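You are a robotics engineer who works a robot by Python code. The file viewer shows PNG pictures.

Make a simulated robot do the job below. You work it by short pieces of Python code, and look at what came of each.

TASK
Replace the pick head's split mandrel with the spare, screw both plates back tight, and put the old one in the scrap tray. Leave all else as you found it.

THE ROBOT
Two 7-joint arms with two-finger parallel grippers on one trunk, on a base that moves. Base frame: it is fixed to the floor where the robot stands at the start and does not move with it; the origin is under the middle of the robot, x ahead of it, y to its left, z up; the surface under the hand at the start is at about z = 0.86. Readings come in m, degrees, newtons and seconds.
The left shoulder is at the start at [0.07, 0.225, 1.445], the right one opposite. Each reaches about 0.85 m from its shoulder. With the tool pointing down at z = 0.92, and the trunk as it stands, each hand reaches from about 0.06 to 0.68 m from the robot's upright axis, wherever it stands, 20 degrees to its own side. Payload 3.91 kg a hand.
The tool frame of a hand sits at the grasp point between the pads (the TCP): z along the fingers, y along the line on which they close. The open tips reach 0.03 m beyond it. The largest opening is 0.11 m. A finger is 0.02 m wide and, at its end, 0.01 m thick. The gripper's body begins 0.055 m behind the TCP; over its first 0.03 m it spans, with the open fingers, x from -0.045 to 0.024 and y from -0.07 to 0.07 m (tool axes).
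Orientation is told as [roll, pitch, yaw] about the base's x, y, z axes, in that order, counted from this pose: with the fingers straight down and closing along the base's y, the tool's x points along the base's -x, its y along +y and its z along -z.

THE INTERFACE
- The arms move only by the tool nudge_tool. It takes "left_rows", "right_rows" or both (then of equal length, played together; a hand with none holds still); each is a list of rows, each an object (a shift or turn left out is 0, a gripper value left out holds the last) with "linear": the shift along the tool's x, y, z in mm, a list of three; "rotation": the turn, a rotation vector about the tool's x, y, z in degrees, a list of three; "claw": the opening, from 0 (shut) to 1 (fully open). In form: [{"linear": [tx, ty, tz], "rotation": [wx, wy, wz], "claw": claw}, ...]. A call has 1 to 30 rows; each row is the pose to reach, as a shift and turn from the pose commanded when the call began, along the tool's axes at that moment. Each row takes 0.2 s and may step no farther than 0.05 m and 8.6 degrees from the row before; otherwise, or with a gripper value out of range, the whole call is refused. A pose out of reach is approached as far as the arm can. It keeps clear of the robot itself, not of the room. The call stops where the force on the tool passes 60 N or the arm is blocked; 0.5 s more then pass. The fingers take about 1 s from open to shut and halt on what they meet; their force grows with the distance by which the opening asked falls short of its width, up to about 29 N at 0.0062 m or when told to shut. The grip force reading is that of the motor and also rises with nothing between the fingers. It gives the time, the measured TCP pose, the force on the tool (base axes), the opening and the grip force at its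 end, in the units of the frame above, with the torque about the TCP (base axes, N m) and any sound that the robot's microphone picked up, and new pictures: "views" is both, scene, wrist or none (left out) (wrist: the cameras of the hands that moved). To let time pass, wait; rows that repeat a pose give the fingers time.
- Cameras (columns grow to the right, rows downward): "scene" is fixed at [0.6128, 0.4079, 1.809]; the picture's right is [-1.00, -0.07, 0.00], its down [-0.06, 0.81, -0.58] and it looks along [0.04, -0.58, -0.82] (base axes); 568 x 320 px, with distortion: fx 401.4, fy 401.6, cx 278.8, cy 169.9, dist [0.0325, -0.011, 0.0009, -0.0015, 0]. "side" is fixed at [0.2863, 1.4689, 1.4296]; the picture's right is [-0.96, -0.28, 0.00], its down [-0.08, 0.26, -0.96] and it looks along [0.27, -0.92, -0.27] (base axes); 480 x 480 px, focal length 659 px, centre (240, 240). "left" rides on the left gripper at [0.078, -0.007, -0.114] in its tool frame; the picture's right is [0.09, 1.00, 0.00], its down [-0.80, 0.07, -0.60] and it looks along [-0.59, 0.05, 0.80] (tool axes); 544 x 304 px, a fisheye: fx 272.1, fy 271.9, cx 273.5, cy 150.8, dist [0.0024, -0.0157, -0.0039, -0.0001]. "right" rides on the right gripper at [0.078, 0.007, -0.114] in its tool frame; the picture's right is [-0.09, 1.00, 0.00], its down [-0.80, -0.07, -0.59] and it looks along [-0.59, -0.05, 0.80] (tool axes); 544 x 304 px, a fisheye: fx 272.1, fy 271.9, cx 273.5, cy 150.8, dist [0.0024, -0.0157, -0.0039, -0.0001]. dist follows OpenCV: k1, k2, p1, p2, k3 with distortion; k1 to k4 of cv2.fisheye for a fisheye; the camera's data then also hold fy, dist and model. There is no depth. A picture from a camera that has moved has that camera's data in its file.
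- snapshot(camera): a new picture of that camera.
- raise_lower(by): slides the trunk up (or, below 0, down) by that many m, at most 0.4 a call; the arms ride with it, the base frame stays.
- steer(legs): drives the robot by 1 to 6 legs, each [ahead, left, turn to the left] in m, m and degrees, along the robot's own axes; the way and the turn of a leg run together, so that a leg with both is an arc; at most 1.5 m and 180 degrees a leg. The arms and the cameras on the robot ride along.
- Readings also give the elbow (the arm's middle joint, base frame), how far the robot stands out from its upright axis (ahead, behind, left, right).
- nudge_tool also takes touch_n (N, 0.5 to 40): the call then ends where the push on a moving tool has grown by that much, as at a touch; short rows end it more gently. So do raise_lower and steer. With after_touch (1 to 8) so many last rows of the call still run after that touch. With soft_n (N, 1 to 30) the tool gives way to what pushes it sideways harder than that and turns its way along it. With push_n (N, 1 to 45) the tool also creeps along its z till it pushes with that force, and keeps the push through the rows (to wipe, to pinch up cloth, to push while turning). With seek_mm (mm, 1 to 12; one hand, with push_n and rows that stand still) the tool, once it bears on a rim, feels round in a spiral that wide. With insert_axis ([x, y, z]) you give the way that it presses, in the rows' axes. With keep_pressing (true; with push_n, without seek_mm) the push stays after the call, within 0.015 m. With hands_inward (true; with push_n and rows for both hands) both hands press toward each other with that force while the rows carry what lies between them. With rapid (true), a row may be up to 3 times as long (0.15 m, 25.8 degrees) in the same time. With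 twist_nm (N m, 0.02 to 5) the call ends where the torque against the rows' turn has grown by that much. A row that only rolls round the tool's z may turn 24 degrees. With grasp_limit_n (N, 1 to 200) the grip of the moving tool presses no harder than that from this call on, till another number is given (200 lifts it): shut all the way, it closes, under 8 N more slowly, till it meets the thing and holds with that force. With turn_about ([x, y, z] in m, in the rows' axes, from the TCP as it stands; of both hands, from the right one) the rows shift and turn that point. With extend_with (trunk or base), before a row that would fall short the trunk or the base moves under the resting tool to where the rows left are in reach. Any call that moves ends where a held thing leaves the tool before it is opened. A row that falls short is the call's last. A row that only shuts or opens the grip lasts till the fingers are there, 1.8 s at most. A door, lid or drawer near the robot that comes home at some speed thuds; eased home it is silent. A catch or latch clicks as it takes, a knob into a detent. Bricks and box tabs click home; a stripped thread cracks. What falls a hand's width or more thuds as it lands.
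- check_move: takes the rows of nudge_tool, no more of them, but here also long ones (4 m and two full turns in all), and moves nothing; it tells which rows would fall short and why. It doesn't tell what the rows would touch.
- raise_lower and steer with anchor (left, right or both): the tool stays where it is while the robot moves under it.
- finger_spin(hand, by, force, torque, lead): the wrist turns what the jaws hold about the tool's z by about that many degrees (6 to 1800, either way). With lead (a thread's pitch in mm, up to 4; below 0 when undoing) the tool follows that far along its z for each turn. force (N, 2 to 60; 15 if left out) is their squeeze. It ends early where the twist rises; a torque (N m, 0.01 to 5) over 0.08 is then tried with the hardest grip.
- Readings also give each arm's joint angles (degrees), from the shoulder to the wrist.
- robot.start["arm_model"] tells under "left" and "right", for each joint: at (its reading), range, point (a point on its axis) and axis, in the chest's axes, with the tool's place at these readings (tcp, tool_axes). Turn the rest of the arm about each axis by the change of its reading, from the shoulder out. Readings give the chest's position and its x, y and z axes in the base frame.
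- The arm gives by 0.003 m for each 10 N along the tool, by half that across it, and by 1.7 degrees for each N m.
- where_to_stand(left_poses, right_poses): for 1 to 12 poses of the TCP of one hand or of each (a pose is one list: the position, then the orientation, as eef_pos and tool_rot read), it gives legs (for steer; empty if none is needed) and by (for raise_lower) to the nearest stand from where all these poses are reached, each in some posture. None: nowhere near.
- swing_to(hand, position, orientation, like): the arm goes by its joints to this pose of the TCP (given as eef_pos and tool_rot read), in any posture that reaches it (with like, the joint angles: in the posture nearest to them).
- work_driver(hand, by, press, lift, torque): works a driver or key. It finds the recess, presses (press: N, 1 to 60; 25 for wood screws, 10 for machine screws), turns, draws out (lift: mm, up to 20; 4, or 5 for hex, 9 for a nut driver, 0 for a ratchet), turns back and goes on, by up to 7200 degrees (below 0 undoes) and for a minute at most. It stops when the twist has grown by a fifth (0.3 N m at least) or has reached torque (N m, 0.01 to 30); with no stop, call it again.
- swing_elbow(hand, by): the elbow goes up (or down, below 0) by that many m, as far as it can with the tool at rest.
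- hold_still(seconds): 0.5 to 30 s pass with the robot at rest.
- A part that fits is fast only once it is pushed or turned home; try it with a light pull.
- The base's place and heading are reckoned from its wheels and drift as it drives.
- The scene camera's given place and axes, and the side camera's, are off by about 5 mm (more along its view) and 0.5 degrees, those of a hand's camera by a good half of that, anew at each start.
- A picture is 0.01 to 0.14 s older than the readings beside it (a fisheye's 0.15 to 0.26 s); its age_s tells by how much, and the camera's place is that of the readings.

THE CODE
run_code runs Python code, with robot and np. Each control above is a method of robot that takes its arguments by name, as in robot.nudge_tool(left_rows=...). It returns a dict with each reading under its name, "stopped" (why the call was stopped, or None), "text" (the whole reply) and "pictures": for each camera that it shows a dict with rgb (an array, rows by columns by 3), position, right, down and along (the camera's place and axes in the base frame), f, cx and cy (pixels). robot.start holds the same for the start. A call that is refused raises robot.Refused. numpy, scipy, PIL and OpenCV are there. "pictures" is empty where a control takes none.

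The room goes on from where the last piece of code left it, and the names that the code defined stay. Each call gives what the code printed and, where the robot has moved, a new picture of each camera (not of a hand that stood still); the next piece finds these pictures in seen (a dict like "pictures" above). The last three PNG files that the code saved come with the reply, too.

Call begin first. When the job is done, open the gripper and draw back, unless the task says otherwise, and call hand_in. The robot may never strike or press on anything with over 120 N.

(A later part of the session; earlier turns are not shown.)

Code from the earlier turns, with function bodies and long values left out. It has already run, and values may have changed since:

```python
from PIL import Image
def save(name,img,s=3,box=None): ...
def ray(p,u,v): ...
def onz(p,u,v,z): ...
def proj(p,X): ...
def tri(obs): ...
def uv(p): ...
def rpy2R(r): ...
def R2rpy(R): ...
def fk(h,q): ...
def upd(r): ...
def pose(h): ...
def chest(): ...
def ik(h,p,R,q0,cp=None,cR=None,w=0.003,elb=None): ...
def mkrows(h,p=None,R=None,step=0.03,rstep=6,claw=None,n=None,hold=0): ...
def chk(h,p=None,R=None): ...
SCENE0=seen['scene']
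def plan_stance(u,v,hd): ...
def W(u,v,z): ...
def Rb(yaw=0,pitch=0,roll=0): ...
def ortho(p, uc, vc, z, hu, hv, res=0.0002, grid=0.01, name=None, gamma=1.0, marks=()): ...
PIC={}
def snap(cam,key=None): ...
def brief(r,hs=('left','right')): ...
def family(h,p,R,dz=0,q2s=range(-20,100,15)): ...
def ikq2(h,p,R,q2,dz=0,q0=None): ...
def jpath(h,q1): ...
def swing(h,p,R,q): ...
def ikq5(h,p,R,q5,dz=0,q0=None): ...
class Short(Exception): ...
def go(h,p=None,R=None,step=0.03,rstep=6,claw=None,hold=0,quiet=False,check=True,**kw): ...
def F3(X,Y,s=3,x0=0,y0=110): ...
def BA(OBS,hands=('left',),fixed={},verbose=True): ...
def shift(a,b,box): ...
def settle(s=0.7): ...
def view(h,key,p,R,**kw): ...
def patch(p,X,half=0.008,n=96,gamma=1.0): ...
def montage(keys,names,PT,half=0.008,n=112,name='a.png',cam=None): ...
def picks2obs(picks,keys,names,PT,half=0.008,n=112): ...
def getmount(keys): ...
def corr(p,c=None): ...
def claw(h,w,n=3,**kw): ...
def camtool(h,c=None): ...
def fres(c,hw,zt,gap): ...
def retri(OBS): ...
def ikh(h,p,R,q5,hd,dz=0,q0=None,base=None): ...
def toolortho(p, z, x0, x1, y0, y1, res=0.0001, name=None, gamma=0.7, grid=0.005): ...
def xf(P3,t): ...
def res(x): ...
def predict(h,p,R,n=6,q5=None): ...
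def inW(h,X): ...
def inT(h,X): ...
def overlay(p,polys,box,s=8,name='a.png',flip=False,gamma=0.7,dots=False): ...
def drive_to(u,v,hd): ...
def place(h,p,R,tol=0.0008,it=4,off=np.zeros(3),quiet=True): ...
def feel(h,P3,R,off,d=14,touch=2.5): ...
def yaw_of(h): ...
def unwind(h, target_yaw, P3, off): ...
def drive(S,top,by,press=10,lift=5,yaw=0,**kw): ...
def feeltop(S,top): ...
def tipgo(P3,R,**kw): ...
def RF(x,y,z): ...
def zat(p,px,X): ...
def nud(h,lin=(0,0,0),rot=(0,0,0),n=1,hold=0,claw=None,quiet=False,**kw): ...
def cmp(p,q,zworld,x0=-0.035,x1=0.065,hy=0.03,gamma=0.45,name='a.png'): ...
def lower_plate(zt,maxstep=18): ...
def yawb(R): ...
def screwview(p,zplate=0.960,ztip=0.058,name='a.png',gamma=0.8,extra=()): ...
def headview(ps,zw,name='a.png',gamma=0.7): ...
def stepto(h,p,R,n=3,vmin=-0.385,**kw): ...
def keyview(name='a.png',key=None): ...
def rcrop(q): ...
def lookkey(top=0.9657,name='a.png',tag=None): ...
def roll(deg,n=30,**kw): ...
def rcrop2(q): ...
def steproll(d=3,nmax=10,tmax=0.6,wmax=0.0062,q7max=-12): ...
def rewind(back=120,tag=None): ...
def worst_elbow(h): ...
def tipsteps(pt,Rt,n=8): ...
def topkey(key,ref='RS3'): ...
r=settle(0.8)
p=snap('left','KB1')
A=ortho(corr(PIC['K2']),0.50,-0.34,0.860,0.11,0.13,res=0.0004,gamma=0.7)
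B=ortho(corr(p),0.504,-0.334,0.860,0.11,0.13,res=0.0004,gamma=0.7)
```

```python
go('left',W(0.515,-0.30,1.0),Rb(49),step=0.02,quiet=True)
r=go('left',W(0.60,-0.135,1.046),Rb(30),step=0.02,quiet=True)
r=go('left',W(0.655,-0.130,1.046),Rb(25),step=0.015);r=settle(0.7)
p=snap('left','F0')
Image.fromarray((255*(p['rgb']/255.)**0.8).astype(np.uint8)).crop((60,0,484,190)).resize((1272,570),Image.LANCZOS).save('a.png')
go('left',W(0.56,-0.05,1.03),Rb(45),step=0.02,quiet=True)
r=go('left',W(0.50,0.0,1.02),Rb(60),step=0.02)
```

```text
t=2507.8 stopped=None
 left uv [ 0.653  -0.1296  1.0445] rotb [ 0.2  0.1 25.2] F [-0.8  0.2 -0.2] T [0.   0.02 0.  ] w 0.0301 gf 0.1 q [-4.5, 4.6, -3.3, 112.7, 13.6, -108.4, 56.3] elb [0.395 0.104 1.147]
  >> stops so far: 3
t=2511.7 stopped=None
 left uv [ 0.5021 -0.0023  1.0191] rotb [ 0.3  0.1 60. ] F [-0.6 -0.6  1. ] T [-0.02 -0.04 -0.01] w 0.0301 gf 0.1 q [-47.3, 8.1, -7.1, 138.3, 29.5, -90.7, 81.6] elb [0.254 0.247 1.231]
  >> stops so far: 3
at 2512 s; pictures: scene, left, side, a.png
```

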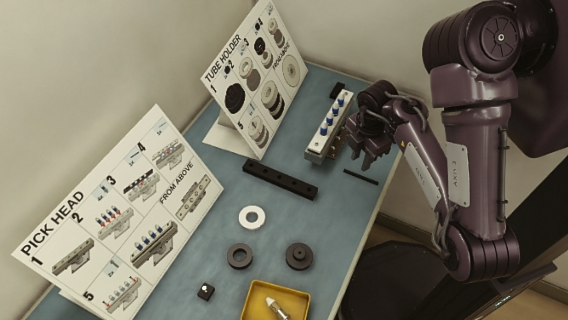

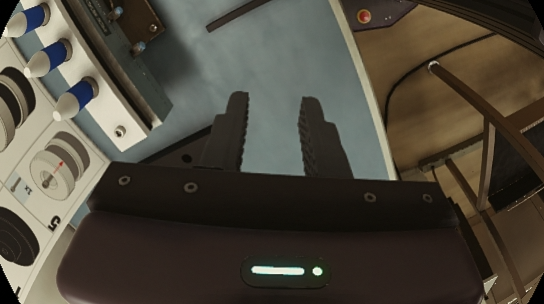

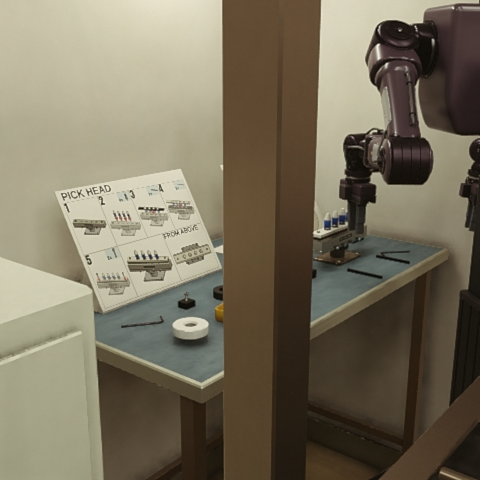

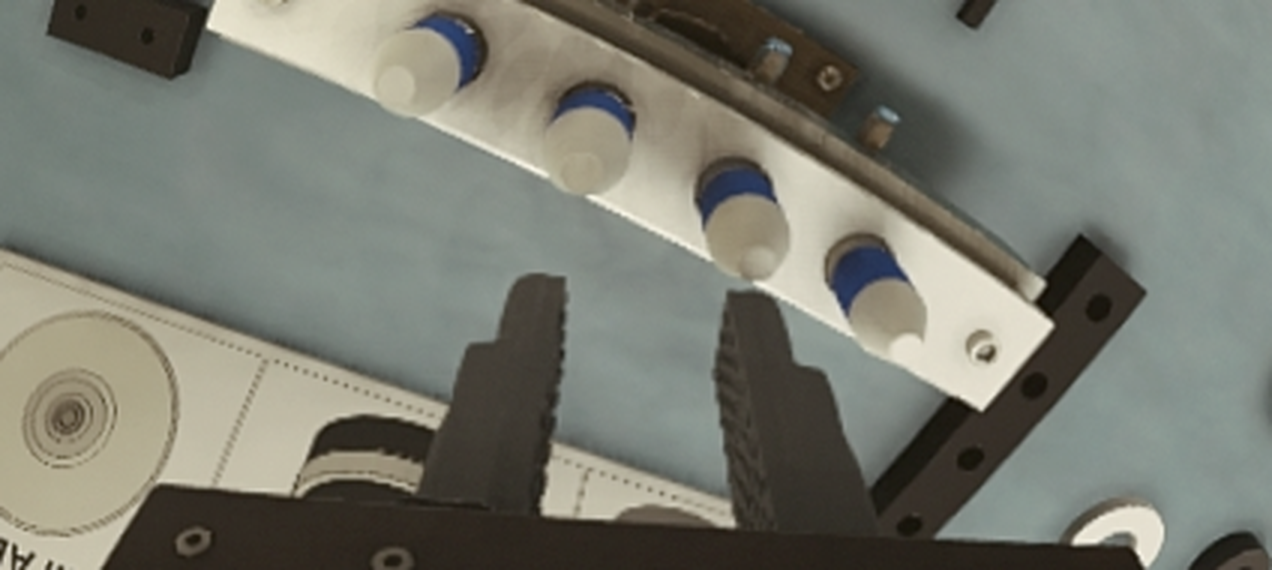

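```python
plan_stance(0.02,0.06,-40.4)
drive_to(0.02,0.06,-40.4)
claw('left',0.11,n=6);claw('right',0.11,n=6);r=settle(1.0);brief(r)
s=snap('scene','END');sd=snap('side','ENDside')
print(SCENE0.keys())
S0=SCENE0['rgb'] if 'rgb' in SCENE0 else SCENE0['scene']['rgb']
Image.fromarray(np.hstack([S0[40:320,170:450],s['rgb'][40:320,170:450]])).resize((1680,840),Image.LANCZOS).save('a.png')
d0=robot.start['pictures']['side']['rgb']
Image.fromarray(np.hstack([d0[170:380,40:460],sd['rgb'][170:380,40:460]])).resize((1680,420),Image.LANCZOS).save('b.png')
```

```text
left_eef_pos [0.3407 0.1011 1.0191]
right_eef_pos [ 0.1519 -0.2034  0.9983]
left_elbow [0.0927 0.3503 1.2306]
right_elbow [-0.1808 -0.0567  1.1794]
None
base [0.0212 0.0593 0.    ] -40.0
t=2513.5 stopped=None
 left uv [0.3417 0.1006 1.0184] rotb [ 0.4  0.  60.3] F [-0.1 -0.6  0. ] T [-0.01  0.01 -0.02] w 0.0301 gf 0.0 q [-47.2, 8.1, -7.1, 138.1, 29.5, -90.8, 81.6] elb [0.088 0.348 1.228]
 right uv [ 0.1561 -0.2067  0.996 ] rotb [ 0.5 -5.  37.6] F [0.4 0.3 0.6] T [ 0.02 -0.    0.01] w 0.0296 gf 0.0 q [-33.0, 0.2, -10.8, 126.4, -24.2, -92.3, -44.3] elb [-0.179 -0.06   1.18 ]
  >> stops so far: 3
t=2520.2 stopped=None
 left uv [0.3407 0.1012 1.0193] rotb [ 0.4  0.1 60.3] F [-0.7  0.4  0.3] T [-0.05 -0.02  0.  ] w 0.1098 gf 0.1 q [-46.8, 7.9, -6.9, 137.8, 29.5, -91.2, 81.3] elb [0.091 0.349 1.226]
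 right uv [ 0.1542 -0.2072  0.9976] rotb [ 0.4 -5.  37.7] F [ 0.5 -0.6  0.1] T [ 0.   -0.01 -0.01] w 0.1099 gf 0.0 q [-32.7, 0.0, -10.8, 126.1, -24.2, -92.7, -44.4] elb [-0.177 -0.063  1.181]
  >> stops so far: 3
dict_keys(['position', 'right', 'down', 'along', 'f', 'cx', 'cy', 'fy', 'dist', 'model', 'age_s', 'rgb'])
at 2520 s; pictures: scene, right, left, side, a.png, b.png
```

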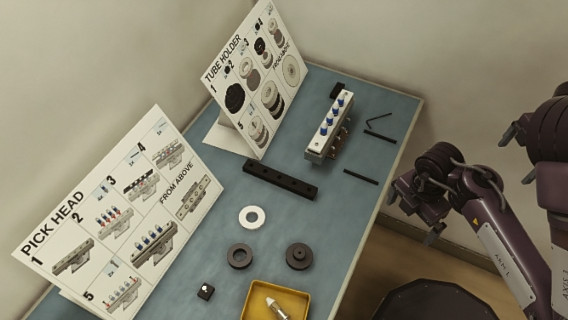

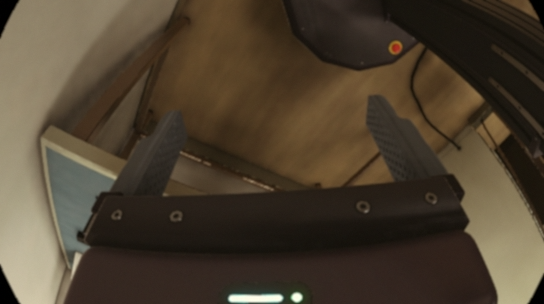

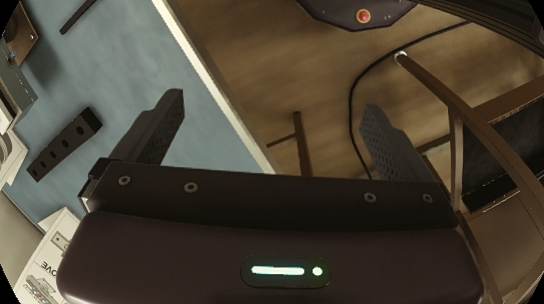

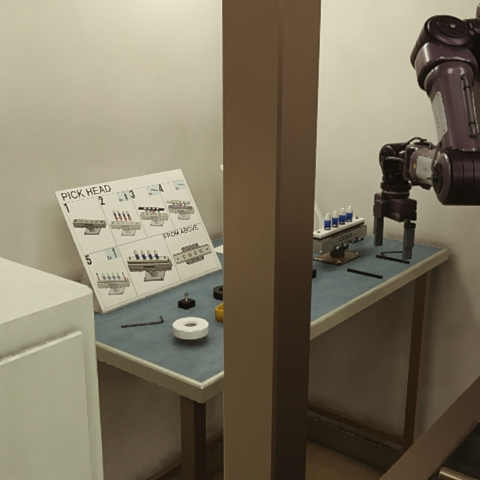

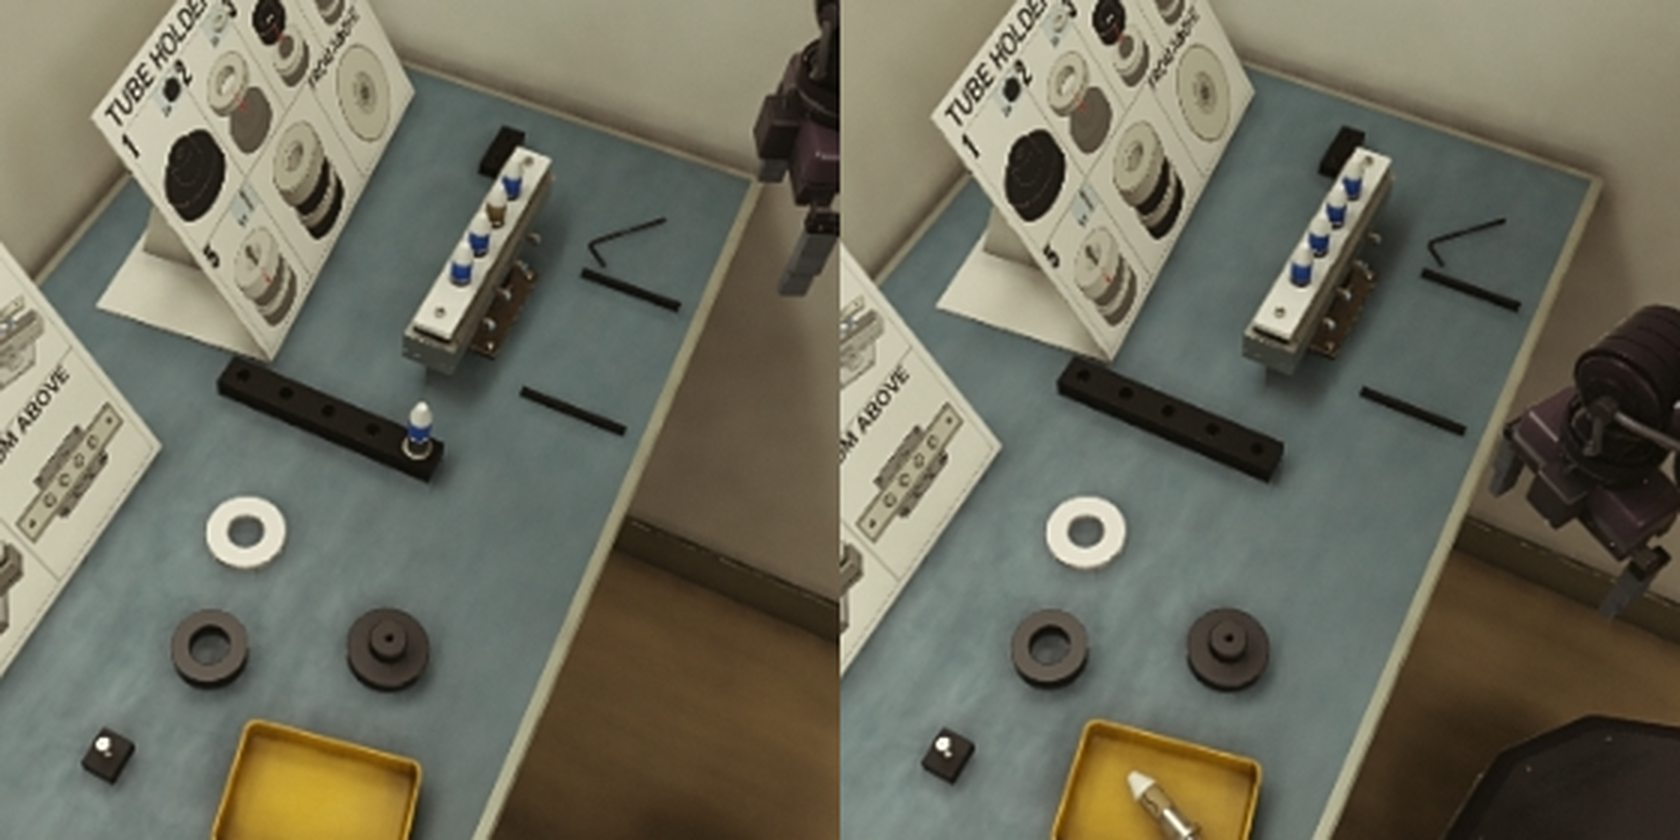

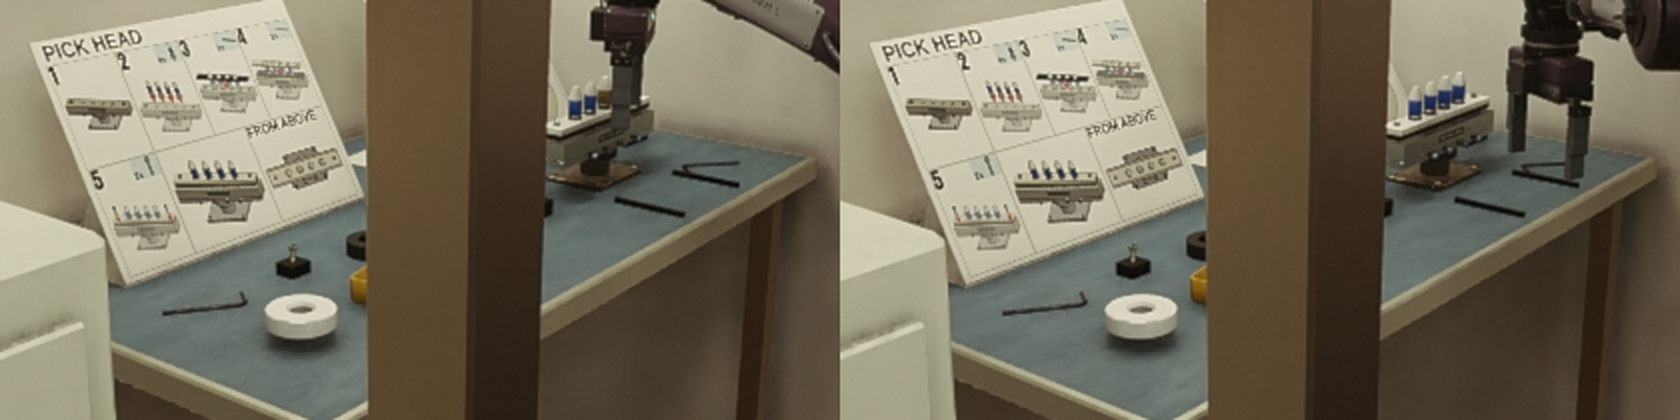

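Request:
hand_in()

```text
Handed in.
```

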